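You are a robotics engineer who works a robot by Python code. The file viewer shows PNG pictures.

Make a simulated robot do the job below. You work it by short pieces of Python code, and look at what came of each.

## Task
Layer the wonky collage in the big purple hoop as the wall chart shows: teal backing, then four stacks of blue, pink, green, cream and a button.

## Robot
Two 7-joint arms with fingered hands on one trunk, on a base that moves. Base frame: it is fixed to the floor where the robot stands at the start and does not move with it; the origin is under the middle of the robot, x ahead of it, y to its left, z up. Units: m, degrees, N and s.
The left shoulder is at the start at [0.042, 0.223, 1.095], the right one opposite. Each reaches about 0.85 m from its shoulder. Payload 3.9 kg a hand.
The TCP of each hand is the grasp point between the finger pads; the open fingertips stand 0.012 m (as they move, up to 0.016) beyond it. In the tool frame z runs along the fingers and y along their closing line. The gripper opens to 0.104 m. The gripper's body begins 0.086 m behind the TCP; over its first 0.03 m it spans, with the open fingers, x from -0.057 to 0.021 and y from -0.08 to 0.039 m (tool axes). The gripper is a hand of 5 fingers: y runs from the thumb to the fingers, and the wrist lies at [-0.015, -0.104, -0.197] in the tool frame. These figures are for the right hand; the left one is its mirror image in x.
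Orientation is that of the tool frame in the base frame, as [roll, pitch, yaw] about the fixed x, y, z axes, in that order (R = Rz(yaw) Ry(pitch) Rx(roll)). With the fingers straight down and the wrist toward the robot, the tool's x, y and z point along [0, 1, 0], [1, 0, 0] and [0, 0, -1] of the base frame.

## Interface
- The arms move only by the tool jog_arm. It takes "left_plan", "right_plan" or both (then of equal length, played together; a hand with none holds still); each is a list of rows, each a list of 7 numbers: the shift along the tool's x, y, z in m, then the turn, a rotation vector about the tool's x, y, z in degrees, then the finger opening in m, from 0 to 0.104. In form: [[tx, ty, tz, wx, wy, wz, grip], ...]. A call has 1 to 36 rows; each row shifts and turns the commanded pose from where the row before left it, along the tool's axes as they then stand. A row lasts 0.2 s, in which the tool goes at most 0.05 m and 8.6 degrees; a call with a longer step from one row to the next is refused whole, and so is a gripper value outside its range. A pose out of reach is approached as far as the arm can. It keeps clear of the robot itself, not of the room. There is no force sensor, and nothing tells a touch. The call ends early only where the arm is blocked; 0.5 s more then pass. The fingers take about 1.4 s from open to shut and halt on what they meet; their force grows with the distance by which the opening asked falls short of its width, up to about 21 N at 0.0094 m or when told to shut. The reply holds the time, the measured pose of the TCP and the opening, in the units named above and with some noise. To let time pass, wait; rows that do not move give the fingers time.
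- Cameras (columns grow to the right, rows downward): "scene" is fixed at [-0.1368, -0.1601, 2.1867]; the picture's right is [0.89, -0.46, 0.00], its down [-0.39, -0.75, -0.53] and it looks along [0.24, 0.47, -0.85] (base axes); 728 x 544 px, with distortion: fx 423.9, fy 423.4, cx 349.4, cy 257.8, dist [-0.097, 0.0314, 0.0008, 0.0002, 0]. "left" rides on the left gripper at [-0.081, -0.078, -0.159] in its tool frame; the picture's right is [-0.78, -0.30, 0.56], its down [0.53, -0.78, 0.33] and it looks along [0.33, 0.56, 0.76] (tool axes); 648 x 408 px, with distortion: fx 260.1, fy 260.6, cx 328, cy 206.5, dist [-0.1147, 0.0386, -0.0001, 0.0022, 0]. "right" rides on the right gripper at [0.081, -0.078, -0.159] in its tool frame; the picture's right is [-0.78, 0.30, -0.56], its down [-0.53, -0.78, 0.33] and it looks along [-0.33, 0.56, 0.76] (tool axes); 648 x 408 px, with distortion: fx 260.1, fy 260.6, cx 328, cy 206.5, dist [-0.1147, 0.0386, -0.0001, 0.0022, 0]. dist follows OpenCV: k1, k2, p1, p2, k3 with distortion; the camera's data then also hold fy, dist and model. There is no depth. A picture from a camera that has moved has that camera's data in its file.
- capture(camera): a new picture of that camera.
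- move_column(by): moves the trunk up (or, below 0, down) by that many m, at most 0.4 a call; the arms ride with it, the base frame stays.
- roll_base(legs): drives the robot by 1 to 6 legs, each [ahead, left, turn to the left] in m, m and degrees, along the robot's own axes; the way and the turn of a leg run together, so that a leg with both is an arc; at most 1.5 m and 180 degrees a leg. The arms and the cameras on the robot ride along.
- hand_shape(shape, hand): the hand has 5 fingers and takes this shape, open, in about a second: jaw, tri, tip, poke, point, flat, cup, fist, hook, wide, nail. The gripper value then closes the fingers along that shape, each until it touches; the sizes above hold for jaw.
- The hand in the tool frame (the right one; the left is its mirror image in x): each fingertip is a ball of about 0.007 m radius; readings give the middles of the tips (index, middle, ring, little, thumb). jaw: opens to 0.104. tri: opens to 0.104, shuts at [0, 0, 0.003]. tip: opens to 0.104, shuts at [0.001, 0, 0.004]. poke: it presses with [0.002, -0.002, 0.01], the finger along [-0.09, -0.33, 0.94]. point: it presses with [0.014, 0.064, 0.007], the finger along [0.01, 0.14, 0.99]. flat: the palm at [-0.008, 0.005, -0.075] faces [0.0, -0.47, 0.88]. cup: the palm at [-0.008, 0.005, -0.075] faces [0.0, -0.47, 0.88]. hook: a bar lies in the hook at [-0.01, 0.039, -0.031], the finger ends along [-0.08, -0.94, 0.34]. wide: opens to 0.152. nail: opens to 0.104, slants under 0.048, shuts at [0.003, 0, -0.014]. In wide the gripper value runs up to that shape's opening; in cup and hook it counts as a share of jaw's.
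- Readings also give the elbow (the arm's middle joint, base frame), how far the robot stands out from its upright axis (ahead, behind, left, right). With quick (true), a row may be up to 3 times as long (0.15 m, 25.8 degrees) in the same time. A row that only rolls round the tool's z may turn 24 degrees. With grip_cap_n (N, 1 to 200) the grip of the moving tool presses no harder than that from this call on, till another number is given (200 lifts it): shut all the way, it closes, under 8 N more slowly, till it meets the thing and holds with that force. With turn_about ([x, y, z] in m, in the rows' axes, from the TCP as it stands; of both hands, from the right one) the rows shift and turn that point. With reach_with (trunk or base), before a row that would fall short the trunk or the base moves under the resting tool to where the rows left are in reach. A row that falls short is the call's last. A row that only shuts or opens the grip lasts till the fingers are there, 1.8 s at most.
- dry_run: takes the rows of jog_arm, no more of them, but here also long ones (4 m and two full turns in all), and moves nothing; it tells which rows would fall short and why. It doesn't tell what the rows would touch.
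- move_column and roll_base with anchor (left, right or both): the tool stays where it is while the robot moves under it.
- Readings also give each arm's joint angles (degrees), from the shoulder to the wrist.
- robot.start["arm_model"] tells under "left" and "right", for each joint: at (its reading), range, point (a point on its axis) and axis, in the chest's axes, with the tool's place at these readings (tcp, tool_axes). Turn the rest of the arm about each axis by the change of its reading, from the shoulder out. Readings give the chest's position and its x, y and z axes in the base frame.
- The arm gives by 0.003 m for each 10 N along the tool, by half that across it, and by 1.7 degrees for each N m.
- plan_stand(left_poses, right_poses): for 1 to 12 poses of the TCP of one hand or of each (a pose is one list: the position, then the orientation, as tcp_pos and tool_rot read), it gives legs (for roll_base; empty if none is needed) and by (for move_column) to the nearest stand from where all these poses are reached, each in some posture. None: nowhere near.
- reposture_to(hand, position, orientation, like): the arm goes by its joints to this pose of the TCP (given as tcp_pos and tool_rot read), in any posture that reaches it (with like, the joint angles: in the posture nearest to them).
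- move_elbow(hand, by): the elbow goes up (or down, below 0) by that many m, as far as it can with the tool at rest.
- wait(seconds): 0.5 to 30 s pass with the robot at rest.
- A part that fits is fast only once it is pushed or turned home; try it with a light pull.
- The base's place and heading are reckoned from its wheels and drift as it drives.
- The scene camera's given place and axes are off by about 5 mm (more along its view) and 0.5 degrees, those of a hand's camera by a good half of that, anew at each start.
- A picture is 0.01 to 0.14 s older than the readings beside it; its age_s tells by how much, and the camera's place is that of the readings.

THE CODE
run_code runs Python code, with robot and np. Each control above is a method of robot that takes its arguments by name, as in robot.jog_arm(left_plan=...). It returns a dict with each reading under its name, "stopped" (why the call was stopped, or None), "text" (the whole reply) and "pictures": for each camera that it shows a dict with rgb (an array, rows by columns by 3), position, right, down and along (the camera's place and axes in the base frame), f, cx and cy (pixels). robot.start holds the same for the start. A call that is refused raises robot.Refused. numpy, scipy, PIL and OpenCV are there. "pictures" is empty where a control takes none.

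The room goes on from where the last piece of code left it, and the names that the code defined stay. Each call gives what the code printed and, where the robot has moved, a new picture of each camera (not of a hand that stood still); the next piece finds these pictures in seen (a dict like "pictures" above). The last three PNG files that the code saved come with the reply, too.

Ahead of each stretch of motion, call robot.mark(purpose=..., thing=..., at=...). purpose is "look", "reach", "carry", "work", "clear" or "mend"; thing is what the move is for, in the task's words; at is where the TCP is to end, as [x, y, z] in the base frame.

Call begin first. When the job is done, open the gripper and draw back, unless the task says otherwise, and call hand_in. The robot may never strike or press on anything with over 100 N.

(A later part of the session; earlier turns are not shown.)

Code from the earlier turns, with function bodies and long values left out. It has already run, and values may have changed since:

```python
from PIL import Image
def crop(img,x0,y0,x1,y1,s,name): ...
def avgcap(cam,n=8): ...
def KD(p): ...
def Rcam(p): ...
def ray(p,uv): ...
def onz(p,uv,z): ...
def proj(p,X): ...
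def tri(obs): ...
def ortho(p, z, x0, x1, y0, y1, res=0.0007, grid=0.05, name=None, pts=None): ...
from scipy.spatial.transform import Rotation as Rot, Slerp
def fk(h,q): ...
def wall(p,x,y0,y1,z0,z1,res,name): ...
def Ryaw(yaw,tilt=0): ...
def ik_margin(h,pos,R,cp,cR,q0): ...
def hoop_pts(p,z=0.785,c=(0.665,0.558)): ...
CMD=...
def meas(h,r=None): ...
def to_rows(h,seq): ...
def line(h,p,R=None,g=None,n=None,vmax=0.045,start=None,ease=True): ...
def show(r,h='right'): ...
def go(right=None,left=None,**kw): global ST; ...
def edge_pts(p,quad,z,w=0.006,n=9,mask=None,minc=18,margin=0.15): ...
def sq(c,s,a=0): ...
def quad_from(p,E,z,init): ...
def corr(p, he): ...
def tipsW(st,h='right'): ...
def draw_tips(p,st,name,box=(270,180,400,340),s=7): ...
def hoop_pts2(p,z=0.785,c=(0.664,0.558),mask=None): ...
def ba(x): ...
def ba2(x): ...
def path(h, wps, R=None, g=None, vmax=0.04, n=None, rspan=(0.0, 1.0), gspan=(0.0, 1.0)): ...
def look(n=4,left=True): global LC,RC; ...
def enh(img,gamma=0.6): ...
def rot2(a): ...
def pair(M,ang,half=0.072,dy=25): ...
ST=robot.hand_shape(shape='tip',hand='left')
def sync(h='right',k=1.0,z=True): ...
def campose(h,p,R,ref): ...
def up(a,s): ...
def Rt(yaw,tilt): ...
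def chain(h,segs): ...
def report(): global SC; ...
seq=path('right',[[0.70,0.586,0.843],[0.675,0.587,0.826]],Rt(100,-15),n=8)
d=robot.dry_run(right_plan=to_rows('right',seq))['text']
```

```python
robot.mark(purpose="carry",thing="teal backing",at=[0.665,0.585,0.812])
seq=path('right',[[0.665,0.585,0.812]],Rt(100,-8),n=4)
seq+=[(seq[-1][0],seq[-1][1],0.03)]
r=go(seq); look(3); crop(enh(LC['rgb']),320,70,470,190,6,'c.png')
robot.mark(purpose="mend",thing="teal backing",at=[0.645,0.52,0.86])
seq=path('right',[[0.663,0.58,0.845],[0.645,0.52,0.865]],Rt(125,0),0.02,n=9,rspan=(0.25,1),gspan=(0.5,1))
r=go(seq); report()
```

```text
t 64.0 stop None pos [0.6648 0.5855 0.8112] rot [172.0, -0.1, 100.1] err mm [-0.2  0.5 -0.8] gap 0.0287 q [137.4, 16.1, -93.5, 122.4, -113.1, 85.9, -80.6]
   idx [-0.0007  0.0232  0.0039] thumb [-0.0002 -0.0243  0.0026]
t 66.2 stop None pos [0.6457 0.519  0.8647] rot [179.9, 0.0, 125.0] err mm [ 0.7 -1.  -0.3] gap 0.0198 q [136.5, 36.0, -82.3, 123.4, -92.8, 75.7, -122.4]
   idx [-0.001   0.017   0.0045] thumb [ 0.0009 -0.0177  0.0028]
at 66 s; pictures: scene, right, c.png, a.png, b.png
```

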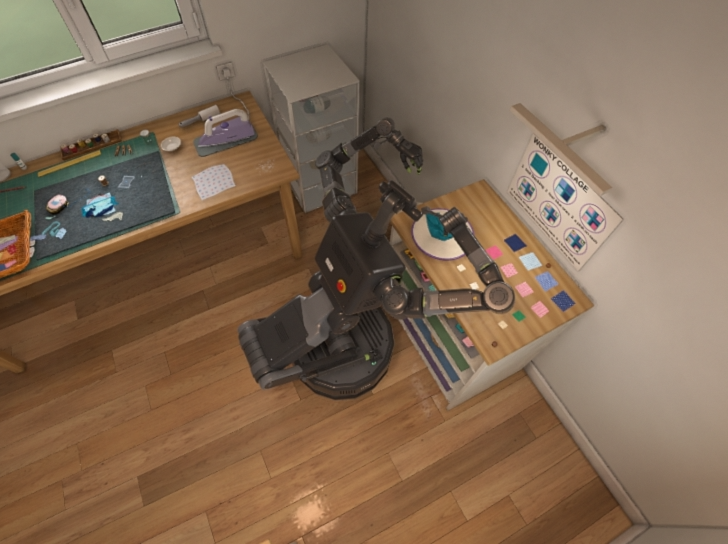

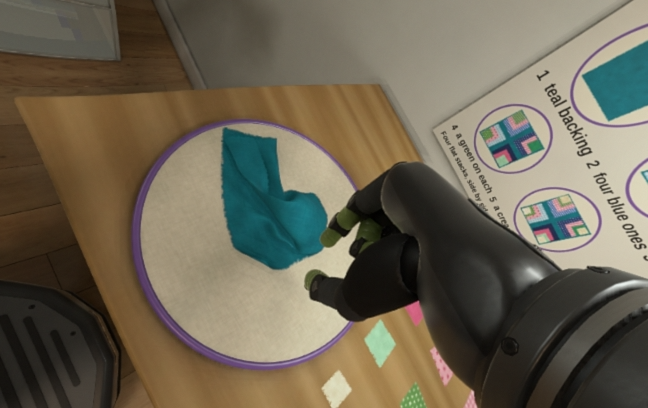

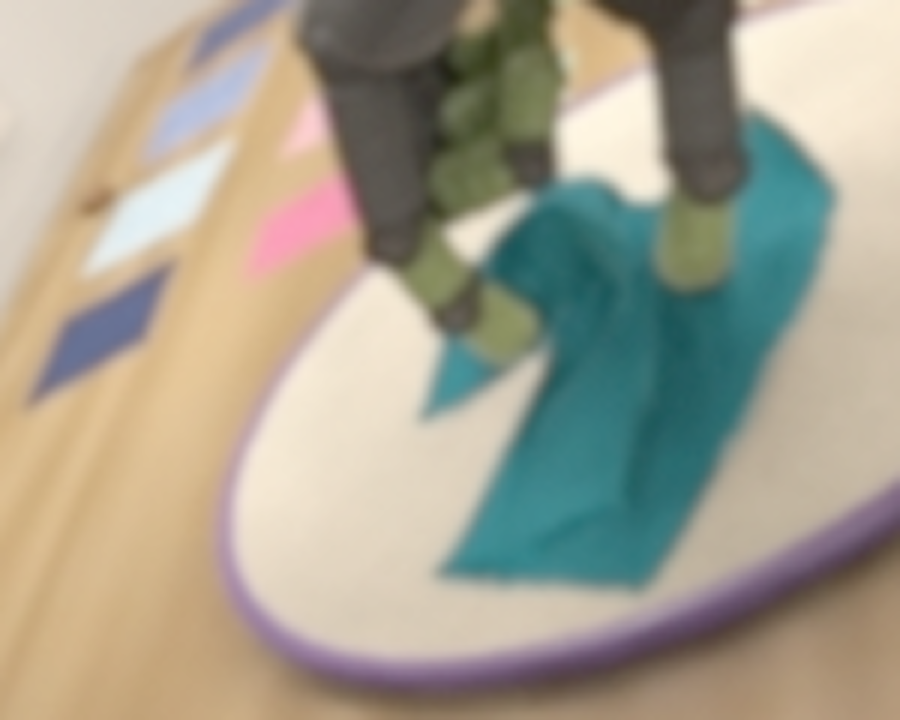

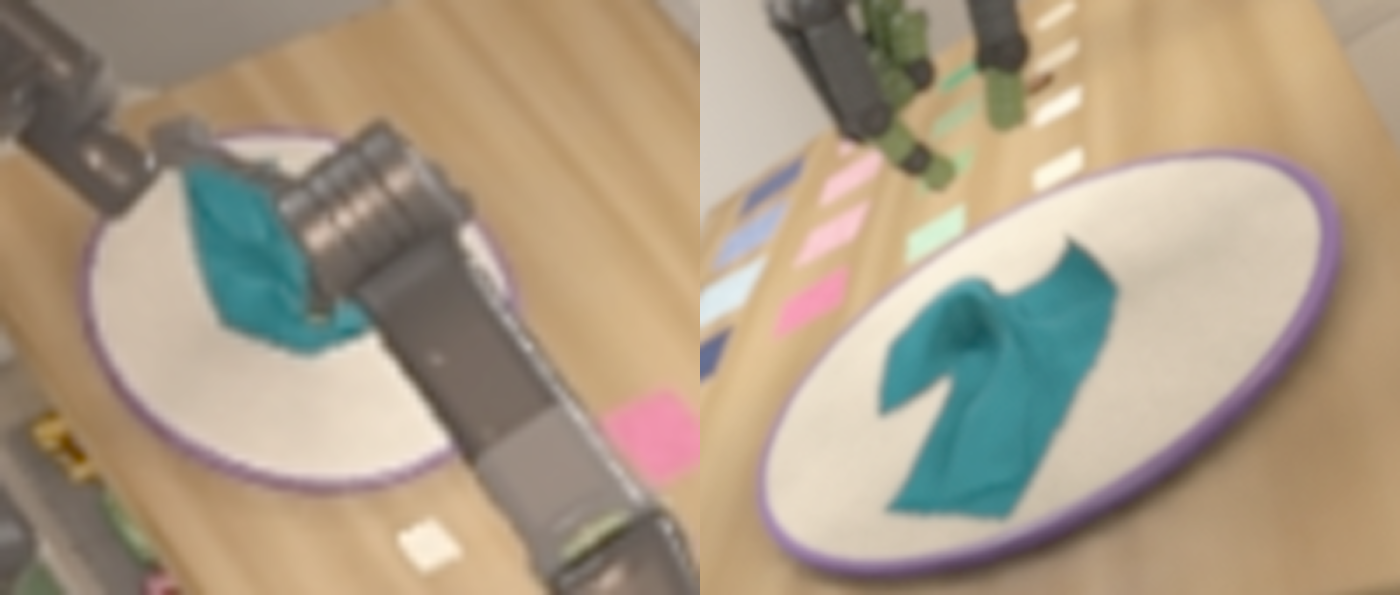

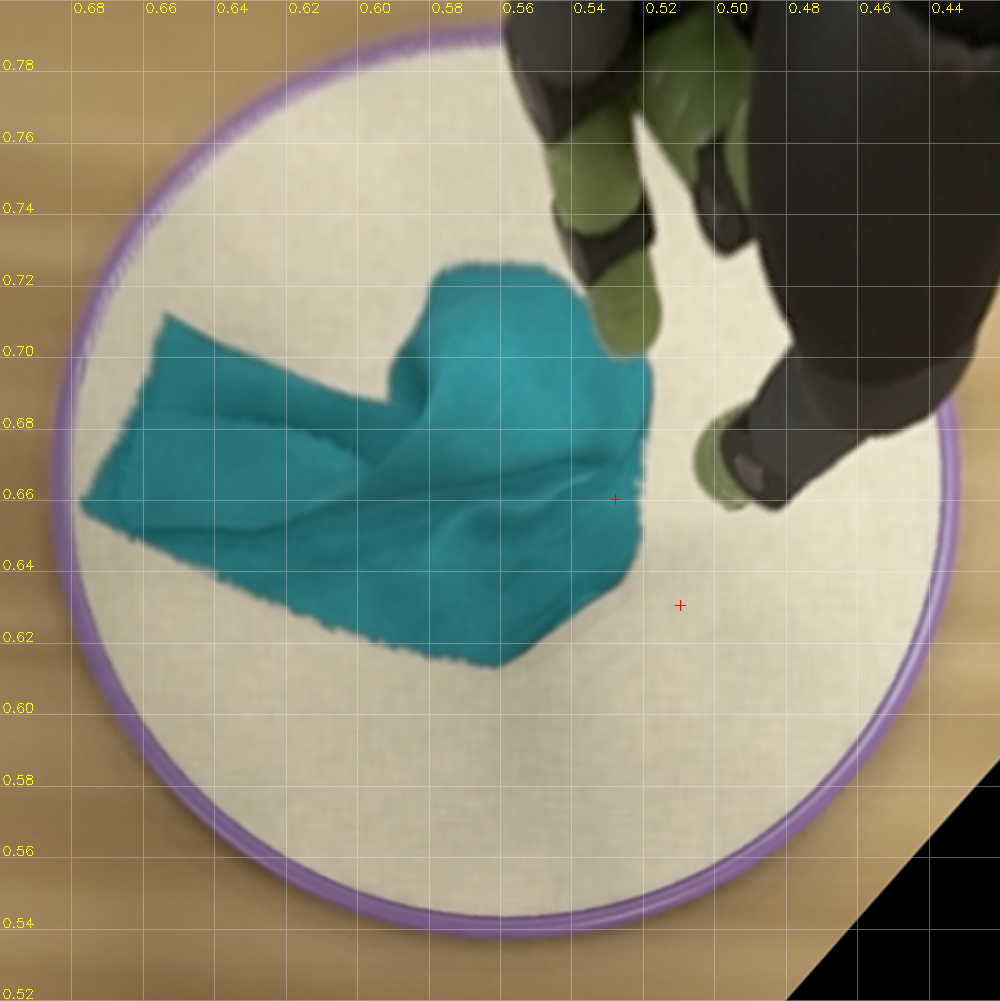

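```python
look(12)
crop(enh(RC['rgb']),205,115,345,285,7,'a.png'); crop(enh(LC['rgb']),375,75,475,180,10,'b.png')
for nm,l,r_ in [('near-right tip',(445,87.5),(285,269)),('near-right tip b',(445,87.5),(276,269)),('near-left',(427,168),(223,128)),('kink',(459,103),(236,250))]:
    print(nm,tri([(LC,l),(RC,r_)]))
```

```text
near-right tip (array([0.63427907, 0.52211516, 0.807084  ]), [array([-3.7,  0.2]), array([-5.4,  2.6])])
near-right tip b (array([0.6305234 , 0.52584966, 0.80711882]), [array([-1.2,  0.1]), array([-1.8,  0.9])])
near-left (array([0.65829426, 0.67707131, 0.79151938]), [array([1.2, 0. ]), array([ 1.3, -0.5])])
kink (array([0.61527807, 0.55721419, 0.78960944]), [array([ 0.7, -0.1]), array([ 0.9, -0.4])])
at 66 s; pictures: a.png, b.png
```

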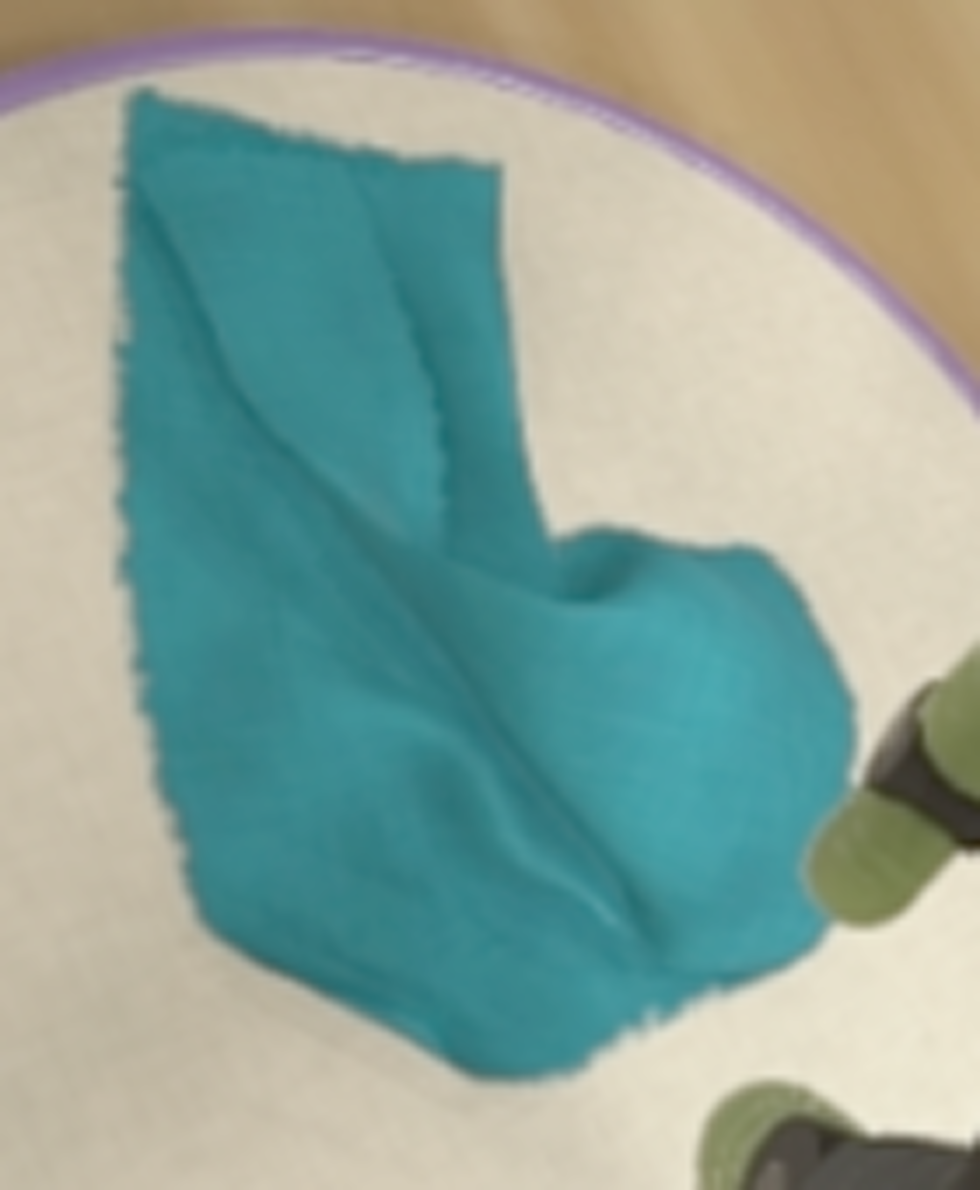

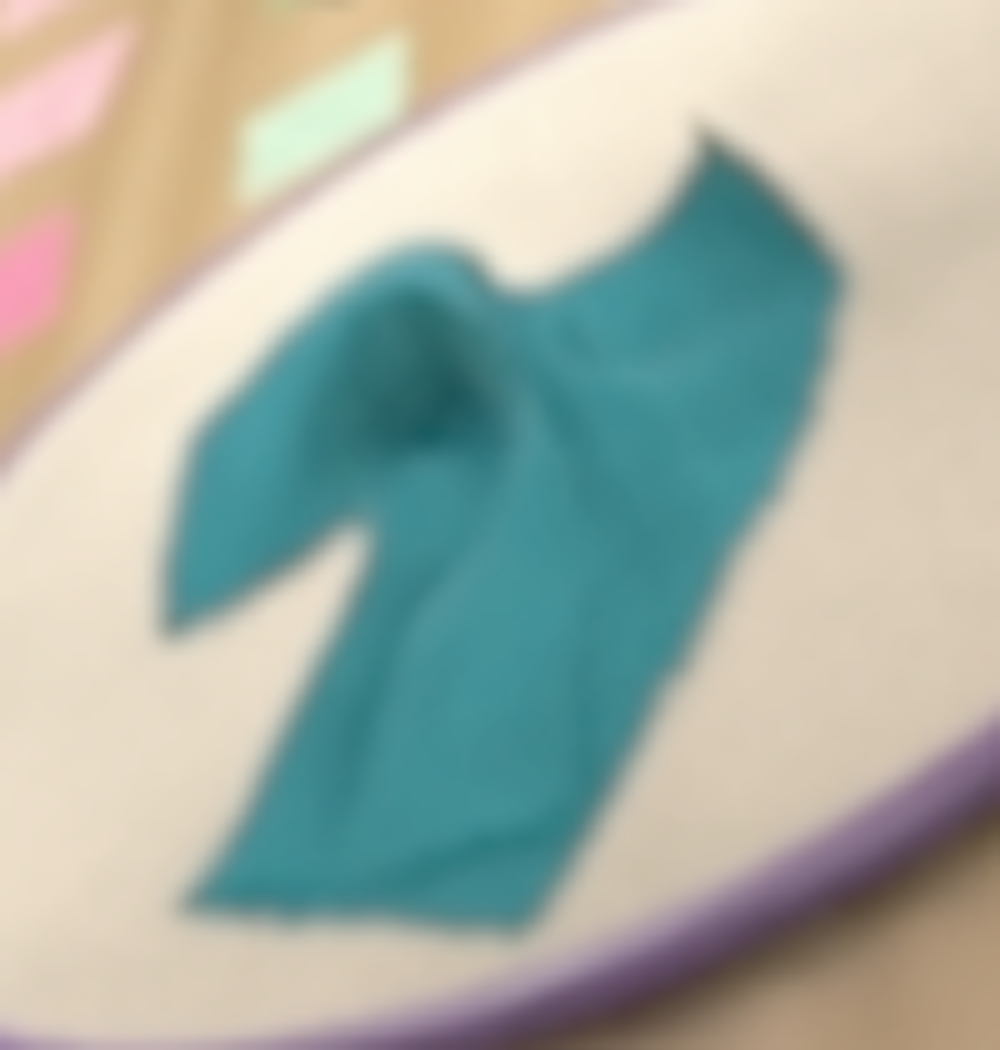

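```python
sync('right',0.7); sync('left',0.7)
HC=np.array([0.6655,0.5585])
pr=np.array([0.631,0.530,0.803]); Rr=Ryaw(135); pl=np.array([0.675,0.647,0.812]); Rl=Ryaw(-10)
robot.mark(purpose="mend",thing="teal backing",at=pr.tolist())
sr=path('right',[[0.632,0.529,0.835],pr],Rr,0.026,n=12,rspan=(0,0.5),gspan=(0,0.2))
sl=path('left',[[0.68,0.72,0.86],pl+[0,0.006,0.016],pl],Rl,0.005,n=12,rspan=(0,0.8),gspan=(0,0.25))
d=robot.dry_run(right_plan=to_rows('right',sr),left_plan=to_rows('left',sl))['text']; print(d[:400])
if 'short' not in d:
    r=go(sr,sl); look()
    im=ortho(RC,0.792,0.55,0.78,0.46,0.70,res=0.00025,grid=0.02,pts=np.r_[tipsW(ST)[[0,4]],tipsW(ST,'left')[[0,4]]]); Image.fromarray(enh(im,0.75)).save('a.png')
    im=ortho(LC,0.792,0.55,0.78,0.46,0.70,res=0.00025,grid=0.02,pts=np.r_[tipsW(ST)[[0,4]],tipsW(ST,'left')[[0,4]]]); Image.fromarray(enh(im,0.75)).save('b.png')
```

```text
every row is in reach
left fingertips at the last pose, as now bent (base frame): [[0.671, 0.625, 0.808], [0.684, 0.65, 0.859], [0.7, 0.65, 0.868], [0.712, 0.649, 0.874], [0.678, 0.67, 0.809]]
right fingertips at the last pose, as now bent (base frame): [[0.643, 0.543, 0.799], [0.634, 0.521, 0.85], [0.643, 0.508, 0.859], [0.651, 0.499, 0.865], [0.617, 0.519, 0.8]]
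t 69.1 stop None pos [0.6302 0.5314 0.8024] rot [179.9, 0.0, 135.1] err mm [-0.8  1.4 -0.6] gap 0.0285 q [129.1, 36.6, -85.6, 129.1, -100.2, 68.6, -126.6]
   idx [0.0007 0.0194 0.0035] thumb [-0.0005 -0.0211  0.0032]
t 69.1 stop None pos [0.6749 0.6474 0.8125] rot [179.7, 0.0, -10.0] err mm [-0.1  0.4  0.5] gap 0.0056 q [94.7, 35.3, -43.7, 103.8, 104.9, -96.8, -31.3]
   idx [-0.0015  0.0091  0.0042] thumb [ 0.     -0.0099  0.0028]
at 69 s; pictures: scene, right, left, a.png, b.png
```

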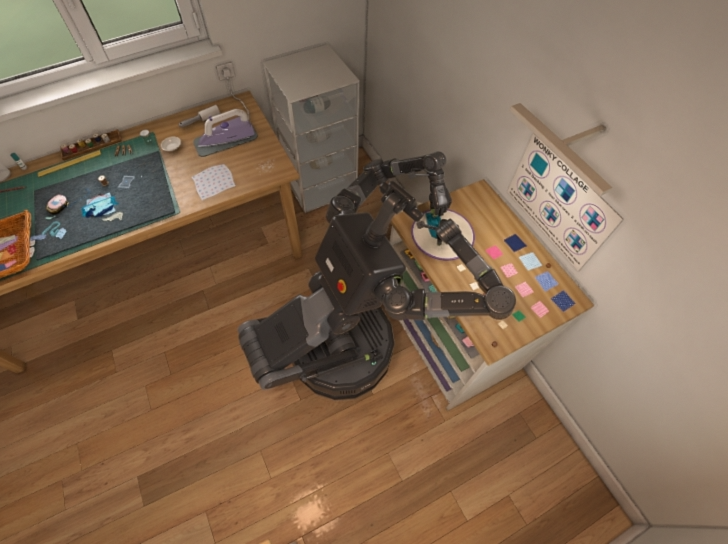

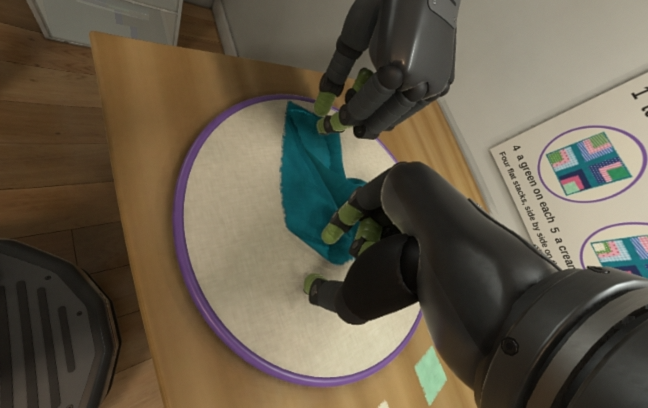

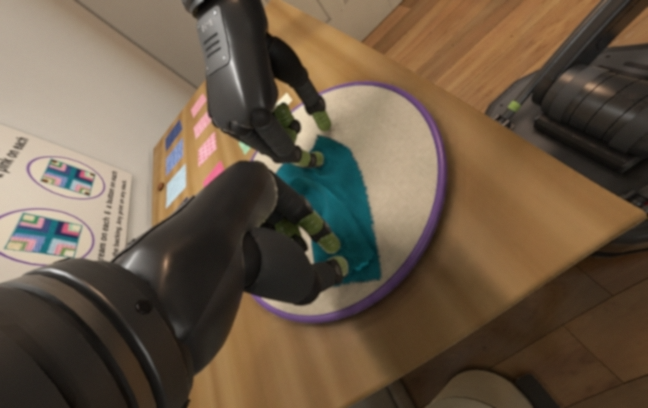

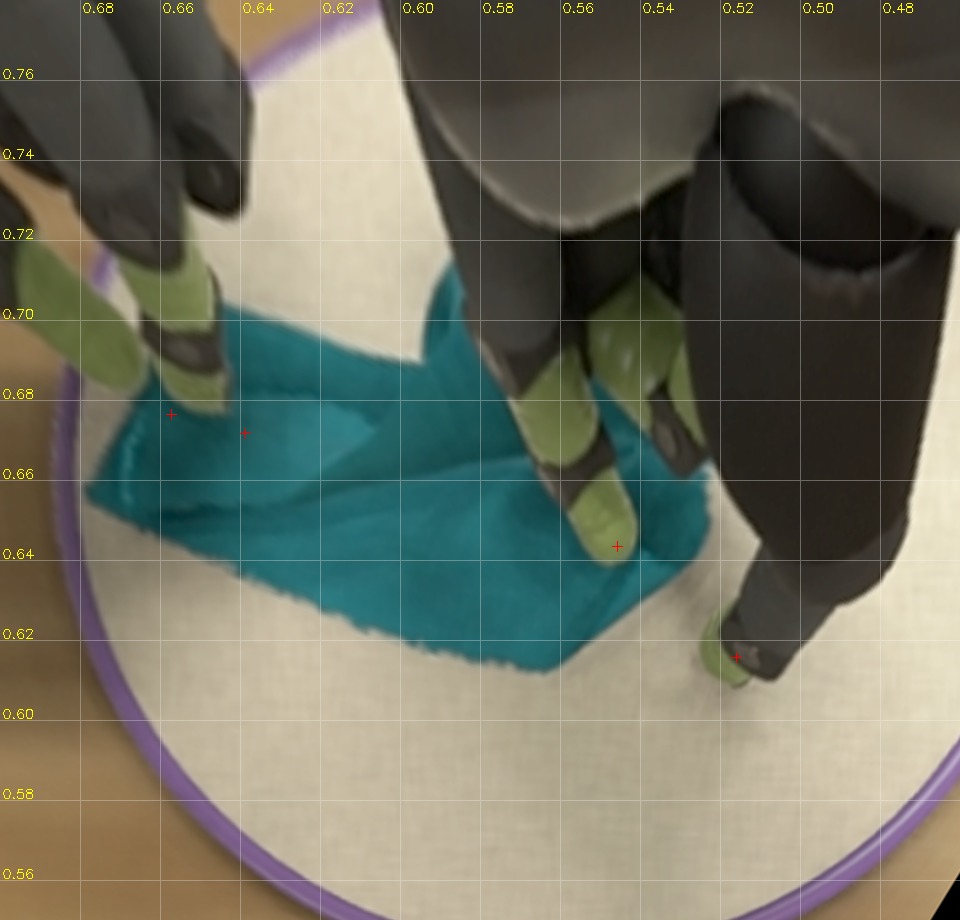

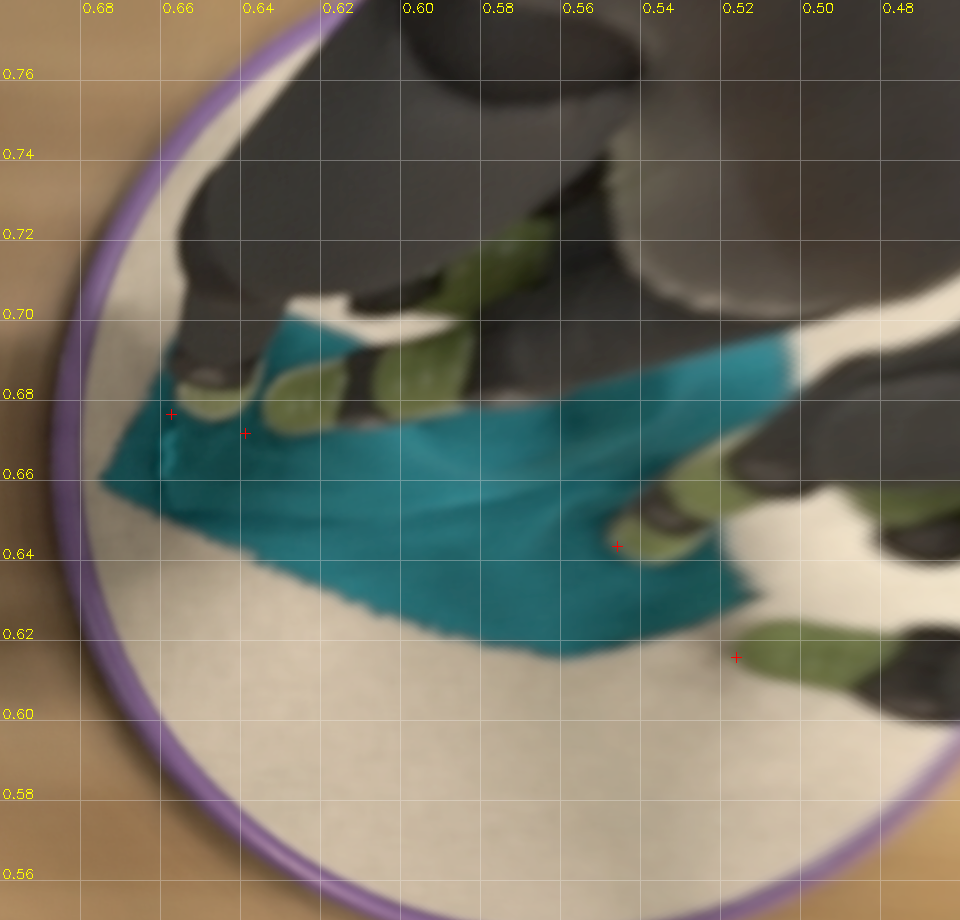

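```python
pl=np.array([0.670,0.647,0.802])
sl=line('left',pl,n=4); sr=[(pr,Rr,g) for g in (0.018,0.01,0.003,0.0)]
r=go(sr,sl); look()
crop(enh(RC['rgb']),250,80,400,310,5,'a.png'); crop(enh(LC['rgb']),260,100,410,310,5,'b.png')
```

```text
t 70.6 stop None pos [0.6302 0.5314 0.8026] rot [179.8, -0.1, 134.9] err mm [-0.8  1.4 -0.4] gap 0.0001 q [129.0, 36.6, -85.6, 129.0, -100.2, 68.5, -126.7]
   idx [0.0008 0.0078 0.0047] thumb [-0.0004 -0.0065  0.0029]
t 70.6 stop None pos [0.669  0.6464 0.8024] rot [179.8, 0.1, -9.9] err mm [-1.  -0.6  0.4] gap 0.0067 q [93.0, 36.1, -43.7, 105.5, 104.4, -95.8, -31.3]
   idx [-0.0015  0.0091  0.0042] thumb [ 0.     -0.0099  0.0028]
at 71 s; pictures: scene, right, left, a.png, b.png
```

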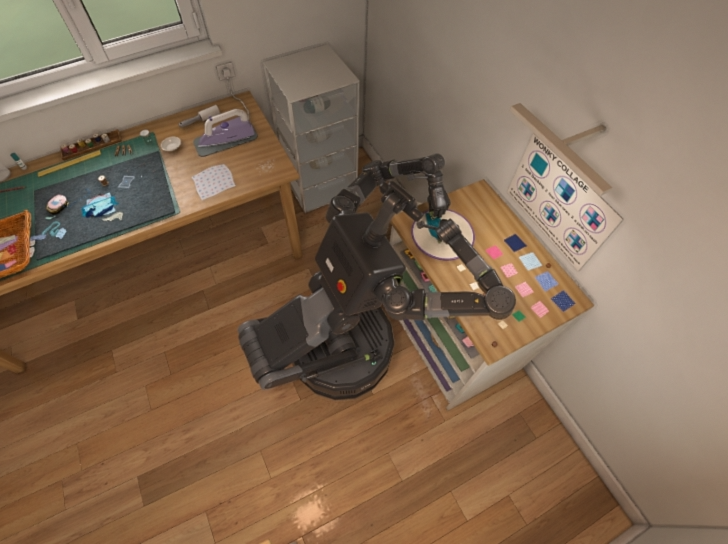

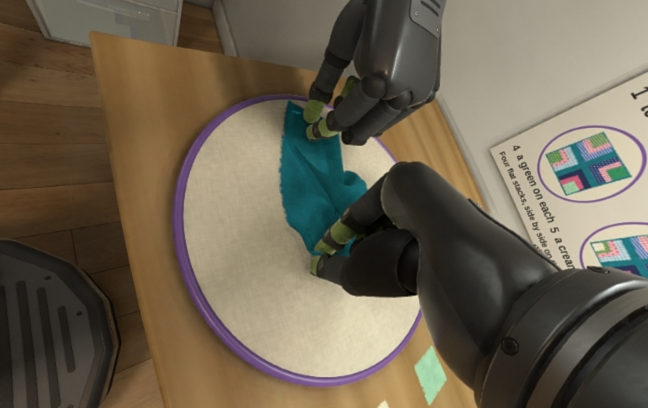

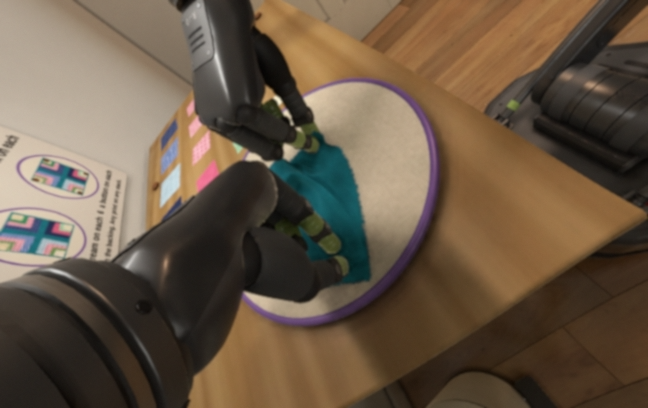

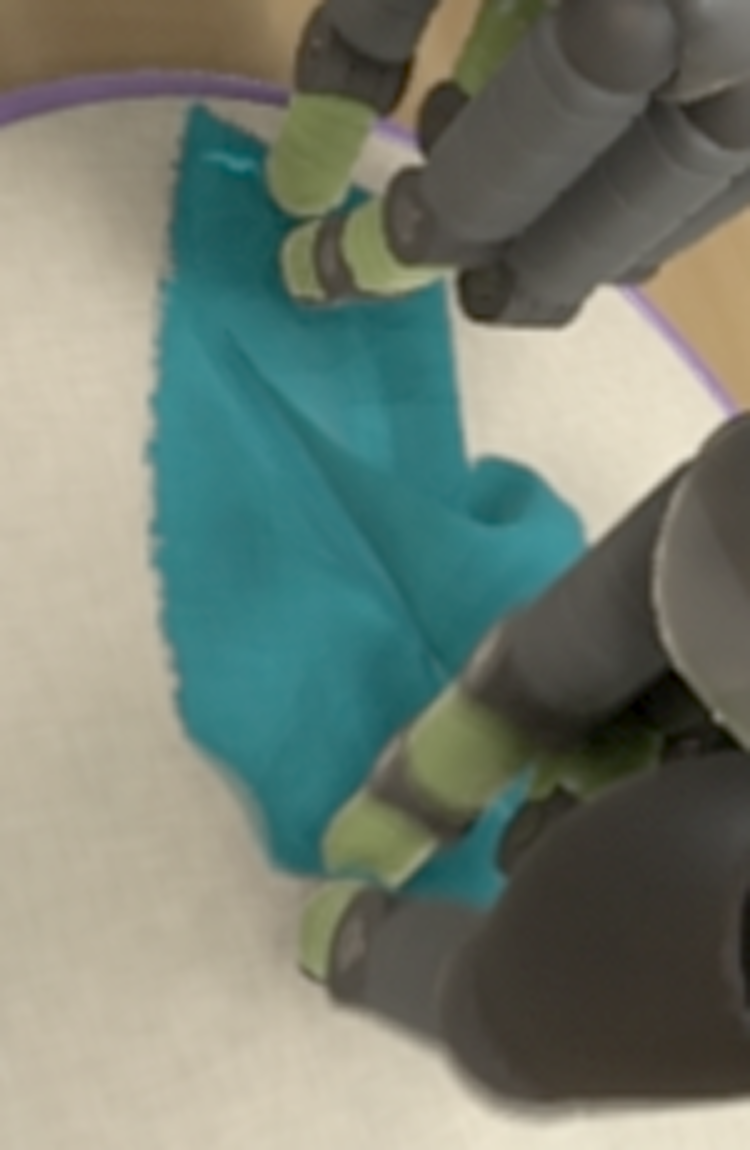

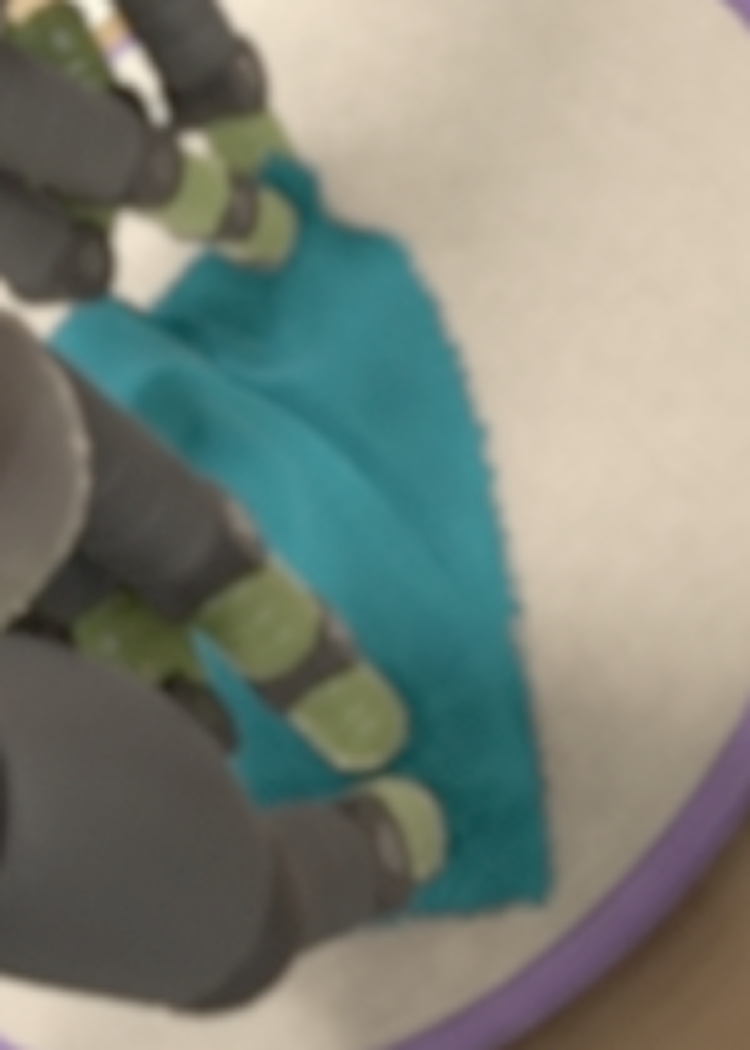

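```python
robot.mark(purpose="mend",thing="teal backing",at=[0.598,0.491,0.805])
pl0=pl+[0,0,-0.0015]
sl=[(pl0,Rl,0.005)]+line('left',[0.708,0.636,0.8002],Ryaw(-5),n=7,start=(pl0,Rl,0.005))
sr=[(pr,Rr,0.0)]+line('right',[0.610,0.506,0.807],n=7)
r=go(sr,sl)
def rep2():
    look(4); P=np.r_[tipsW(ST)[[0,4]],tipsW(ST,'left')[[0,4]]]
    a=enh(ortho(RC,0.791,0.53,0.80,0.43,0.69,res=0.00033,grid=0.02,pts=P),0.75); b=enh(ortho(LC,0.791,0.53,0.80,0.43,0.69,res=0.00033,grid=0.02,pts=P),0.75)
    Image.fromarray(np.hstack([a,b])).save('a.png')
rep2()
```

```text
t 73.3 stop None pos [0.6094 0.506  0.8081] rot [179.6, -0.1, 135.0] err mm [-0.6  0.   1.1] gap 0.0001 q [131.8, 41.9, -84.9, 134.3, -97.1, 68.6, -126.4]
   idx [0.0016 0.0047 0.0042] thumb [ 0.0001 -0.0047  0.0035]
t 73.3 stop None pos [0.7069 0.6354 0.8035] rot [179.8, 0.2, -5.0] err mm [-1.1 -0.6  3.3] gap 0.0052 q [95.5, 32.5, -45.3, 98.4, 100.3, -95.1, -30.8]
   idx [-0.0003  0.01    0.0048] thumb [ 0.0002 -0.0106  0.003 ]
at 74 s; pictures: scene, right, left, a.png
```

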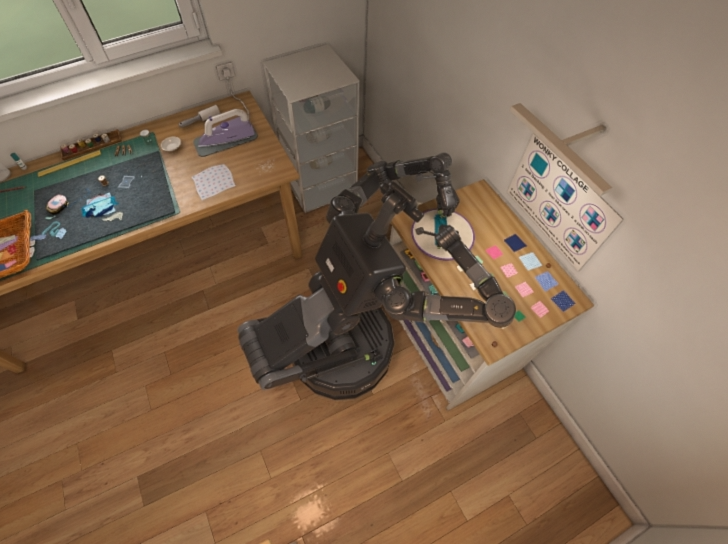

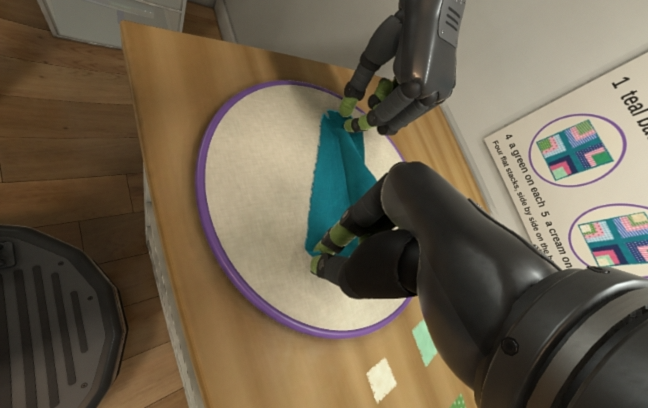

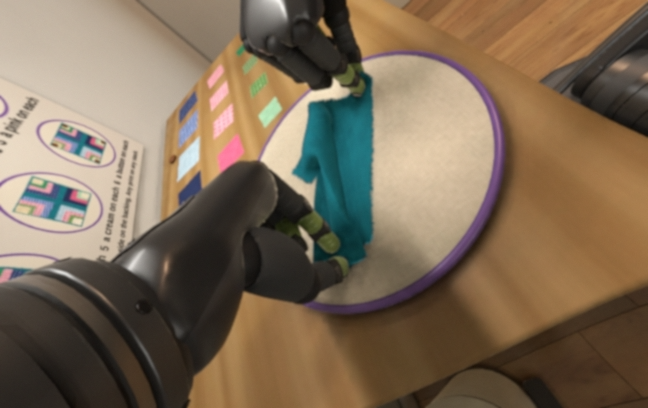

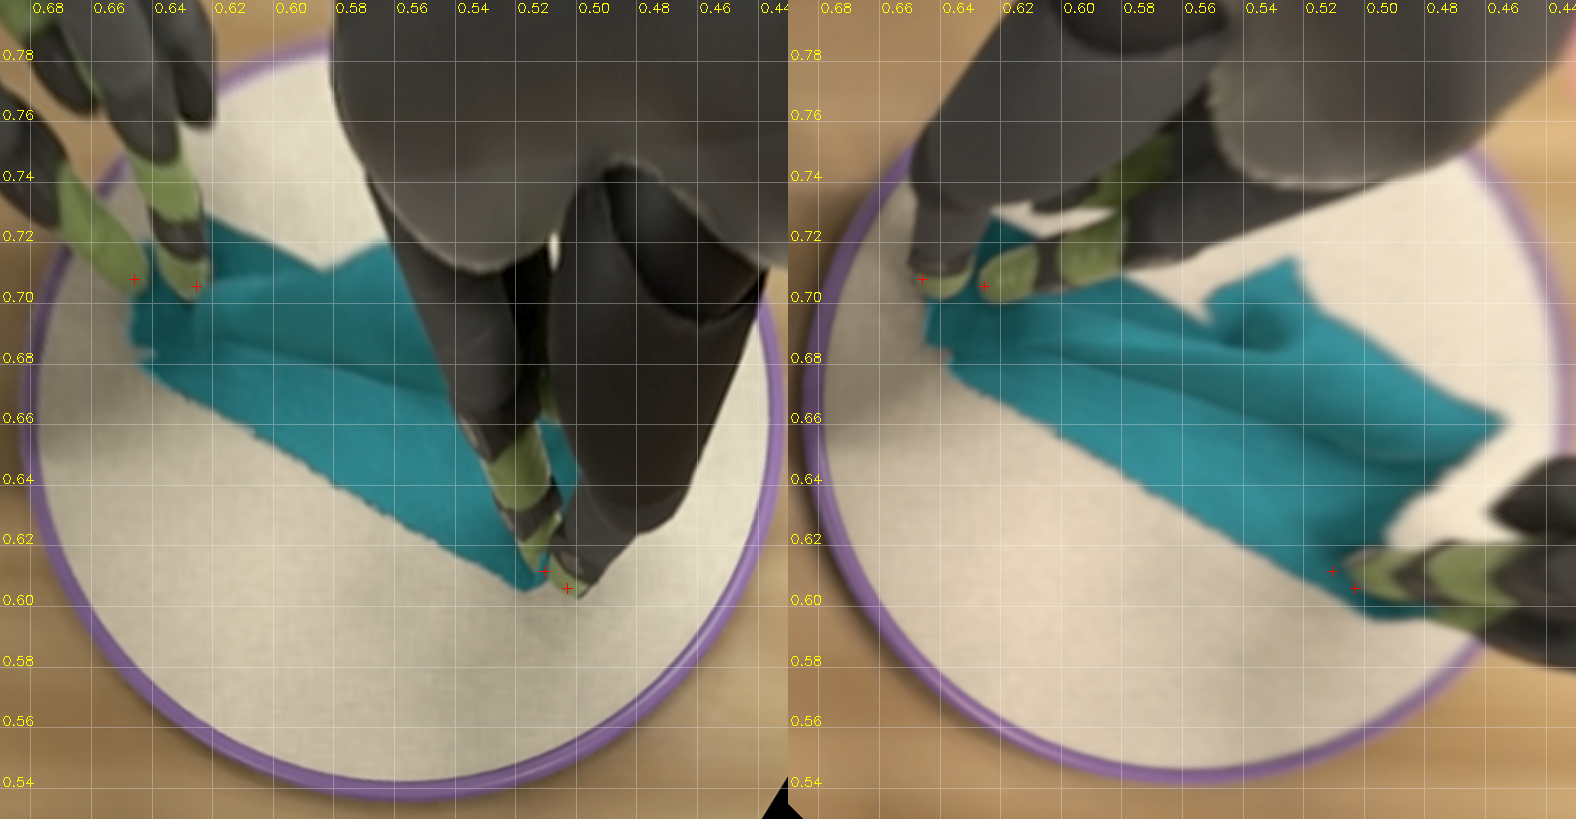

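```python
POBS=np.array([0.70,0.76,0.88]); ROBS=Rot.from_euler('x',-30,degrees=True).as_matrix()@Ryaw(60)
v=campose('left',POBS,ROBS,LC); print(ROBS[:,2],v['position'],np.round(proj(v,[[0.70,0.52,1.03],[0.70,0.52,0.82],[0.70,0.57,0.88]])))
sl=path('left',[[0.707,0.645,0.825],[0.703,0.71,0.865],POBS],ROBS,0.03,n=15,rspan=(0.15,1),gspan=(0.4,0.6))
sr=path('right',[[0.62,0.508,0.86],[0.675,0.515,0.98],[0.70,0.52,1.03]],Ryaw(125),n=13); sr=[(CMD['right']['p'],CMD['right']['R'],0.0)]*2+sr
d=robot.dry_run(right_plan=to_rows('right',sr),left_plan=to_rows('left',sl))['text']; print(d[:400])
if 'short' not in d:
    robot.mark(purpose="mend",thing="teal backing",at=[0.70,0.52,1.03])
    r=go(sr,sl); look(4); look(4)
```

```text
[ 1.06057524e-16 -5.00000000e-01 -8.66025404e-01] [0.59195002 0.81252499 1.03327207] [[523. -72.]
 [478. 161.]
 [464. 137.]]
every row is in reach
left fingertips at the last pose, as now bent (base frame): [[0.707, 0.753, 0.879], [0.701, 0.792, 0.916], [0.706, 0.81, 0.915], [0.71, 0.822, 0.916], [0.69, 0.764, 0.874]]
right fingertips at the last pose, as now bent (base frame): [[0.702, 0.525, 1.026], [0.702, 0.512, 1.089], [0.71, 0.498, 1.096], [0.715, 0.487, 1.1], [0.695, 0.518, 1.027]]
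t 77.2 stop None pos [0.6991 0.5193 1.0307] rot [-179.9, 0.1, 125.0] err mm [-0.9 -0.7  0.7] gap 0.0001 q [148.2, 26.6, -75.7, 90.2, -78.1, 87.5, -143.7]
   idx [0.0026 0.0037 0.0035] thumb [ 0.0001 -0.0047  0.0035]
t 77.2 stop None pos [0.6998 0.7595 0.8798] rot [163.7, 25.8, 56.1] err mm [-0.2 -0.5 -0.2] gap 0.03 q [78.5, 67.2, -24.4, 116.3, 101.2, -68.5, 22.9]
   idx [-0.0002  0.0212  0.0037] thumb [ 0.0003 -0.0232  0.0031]
at 79 s; pictures: scene, right, left
```

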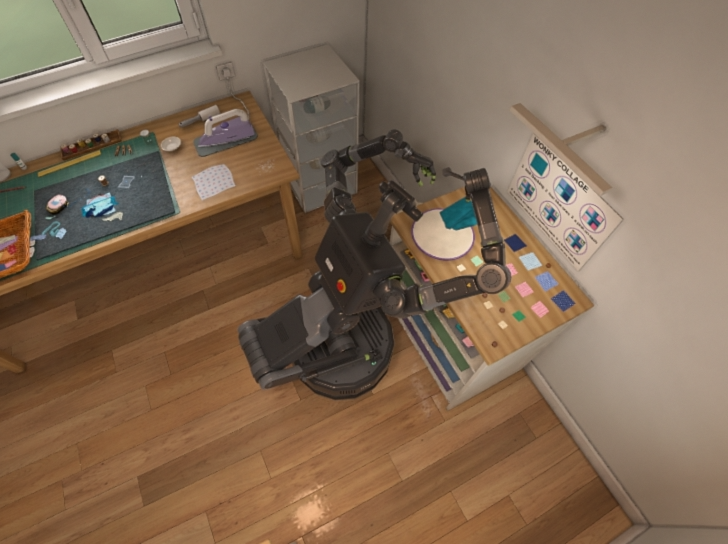

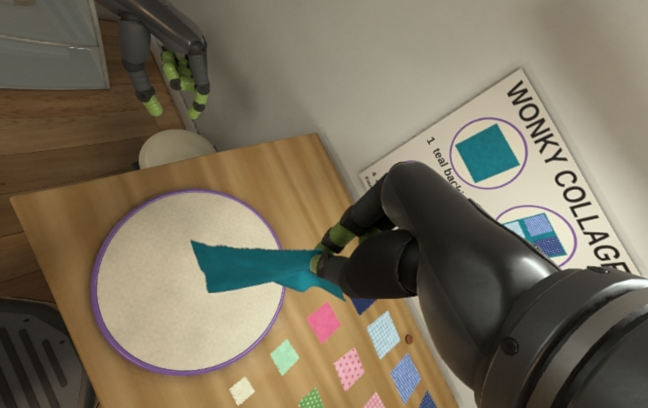

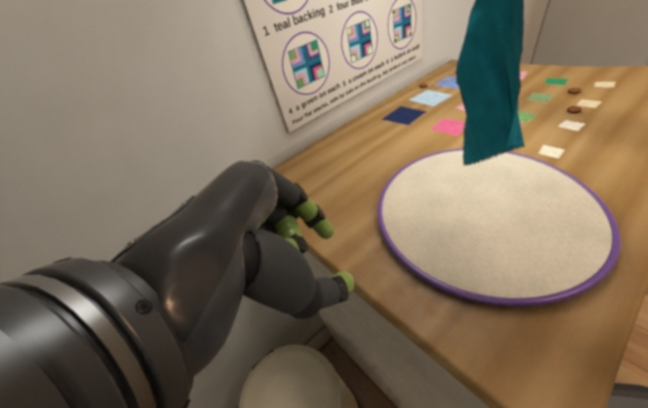

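```python
look(10); SC=avgcap('scene',10)
crop(enh(RC['rgb'],0.5),175,220,365,310,7,'a.png'); crop(enh(LC['rgb'],0.5),430,0,560,180,6,'b.png'); crop(enh(SC['rgb'],0.5),420,180,500,250,12,'c.png')
for nm,l,r_ in [('A',(465,164),(191,240)),('B',(524,146),(208,292))]:
    print(nm,tri([(LC,l),(RC,r_)]))
```

```text
A (array([0.66753457, 0.59906574, 0.86907445]), [array([12.9,  4.9]), array([ 9.1, -6.7])])
B (array([0.6484257 , 0.53433629, 0.86522985]), [array([0.8, 0.3]), array([ 0.7, -0.4])])
at 83 s; pictures: a.png, b.png, c.png
```

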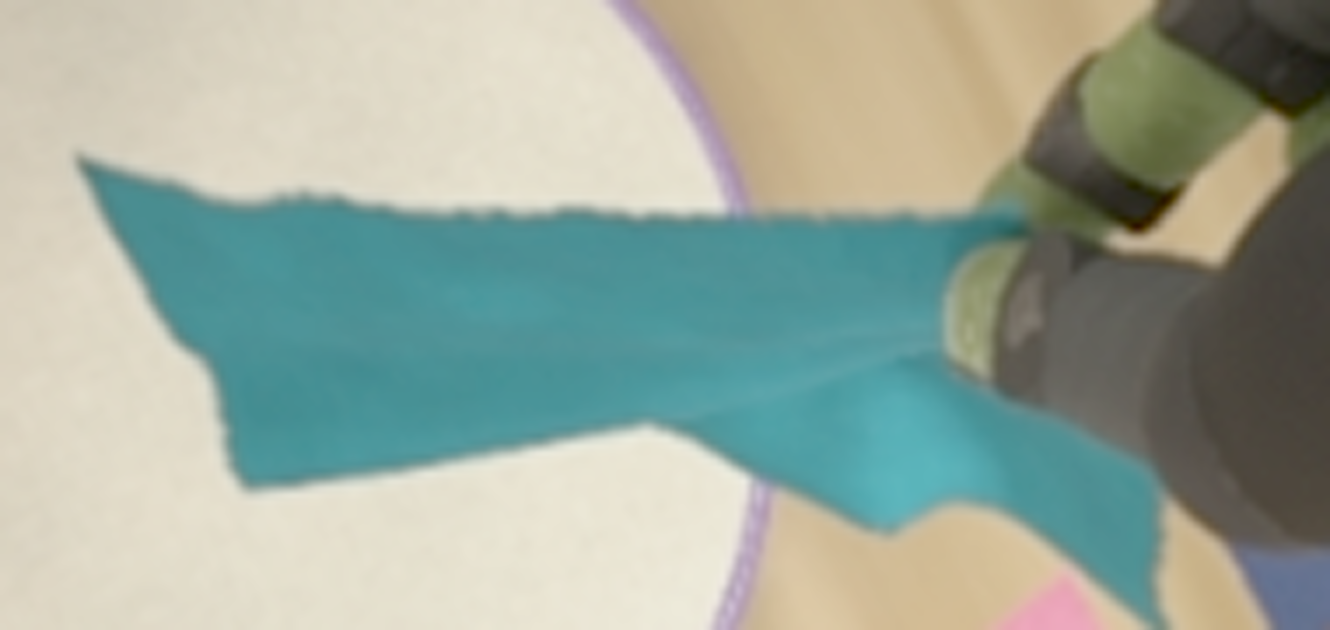

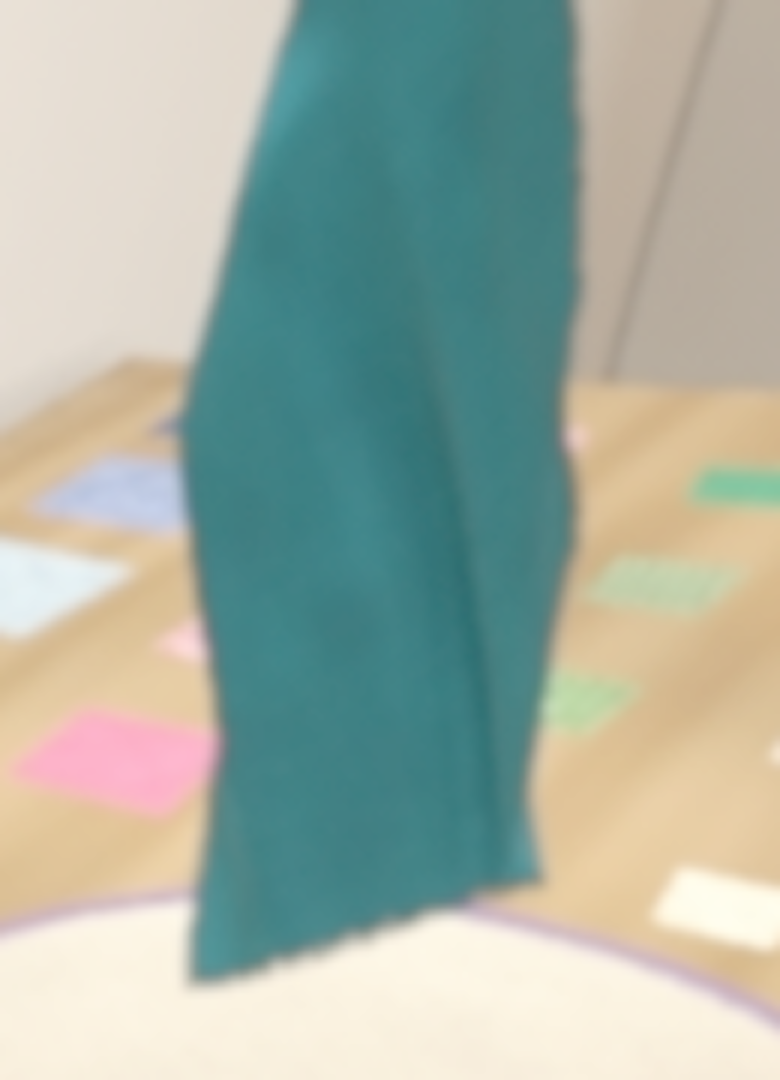

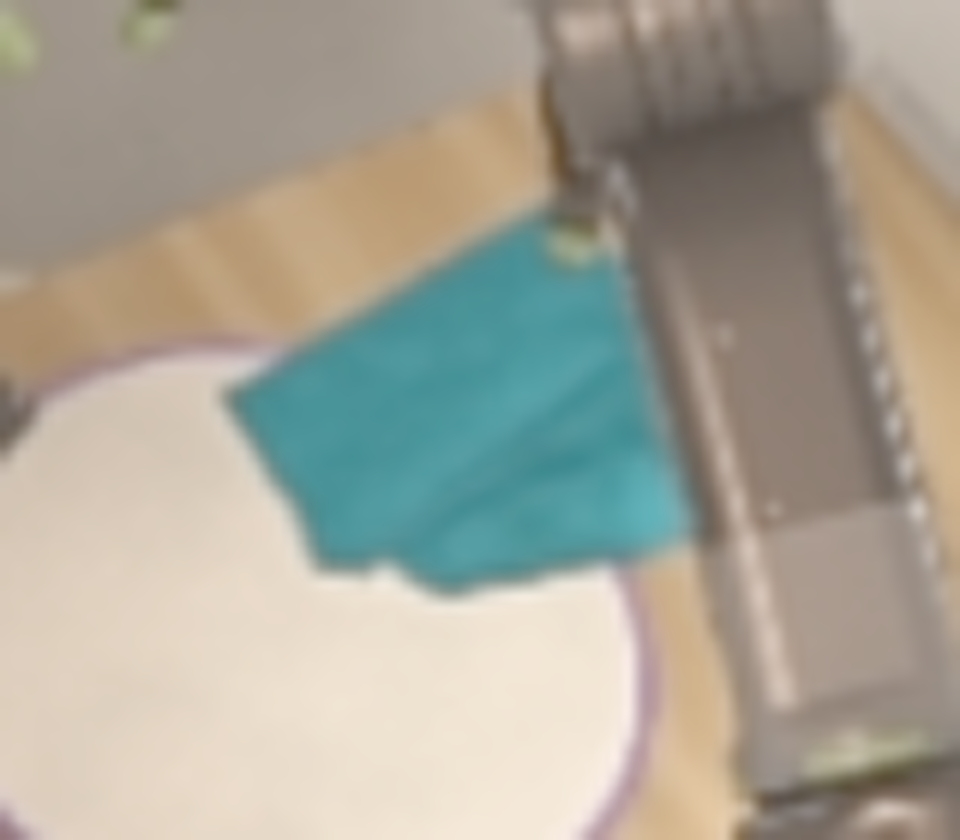

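```python
for nm,s_,r_ in [('A',(438.5,212.6),(186,242)),('B',(446.3,227),(209.5,290)),('D',(477.5,224.6),(302,296))]:
    X,e=tri([(SC,s_),(RC,r_)]); print(nm,X,e,'left px',proj(LC,X),'dist',np.linalg.norm(X-meas('right')[0]))
for nm,s_,l in [('l1',(438.5,212.6),(462,163.5)),('l1B',(446.3,227),(462,163.5)),('l1C',(457.3,229.3),(462,163.5)),('l2A',(438.5,212.6),(520,147)),('l2B',(446.3,227),(520,147))]:
    X,e=tri([(SC,s_),(LC,l)]); print(nm,X,e,'right px',proj(RC,X))
ims=[];iml=[]
for i in range(4):
    ims.append(up(enh(robot.capture(camera='right')['pictures']['right']['rgb'],0.5)[215:320,170:370],3))
    iml.append(up(enh(robot.capture(camera='left')['pictures']['left']['rgb'],0.5)[0:180,430:560],2.5))
Image.fromarray(np.vstack([np.hstack(ims[:2]),np.hstack(ims[2:])])).save('a.png'); Image.fromarray(np.hstack(iml)).save('b.png')
```

```text
A [0.64489406 0.59343686 0.88838058] [array([0.3, 0.1]), array([-1. , -0.3])] left px [[509.89191562 155.94371538]] dist 0.16937938779690462
B [0.64972799 0.536174   0.86009943] [array([0.4, 0. ]), array([-1.3, -0.1])] left px [[521.49308732 151.02415403]] dist 0.1784009033754541
D [0.73945338 0.47404513 0.8930596 ] [array([-0.8,  0.4]), array([ 2.5, -0.8])] left px [[470.74862333  86.73235431]] dist 0.15040371141233477
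l1 [0.66924979 0.60819919 0.87005077] [array([ 2.5, -1.9]), array([9.6, 8.9])] right px [[198.31356816 225.58488279]]
l1B [0.68686531 0.55772203 0.82889832] [array([ 3.5, -2.6]), array([11.1, 10.1])] right px [[222.69727723 262.92924047]]
l1C [0.71107447 0.5309452  0.81580973] [array([ 0.6, -0.4]), array([1.5, 1.5])] right px [[244.61604226 273.53140267]]
l2A [0.63979213 0.58951648 0.89647529] [array([ 0.1, -0.1]), array([0.4, 0.4])] right px [[182.69617707 245.32909336]]
l2B [0.64993403 0.53597305 0.86267827] [array([ 0.6, -0.4]), array([2. , 1.8])] right px [[208.8214363  289.76411234]]
at 86 s; pictures: a.png, b.png
```

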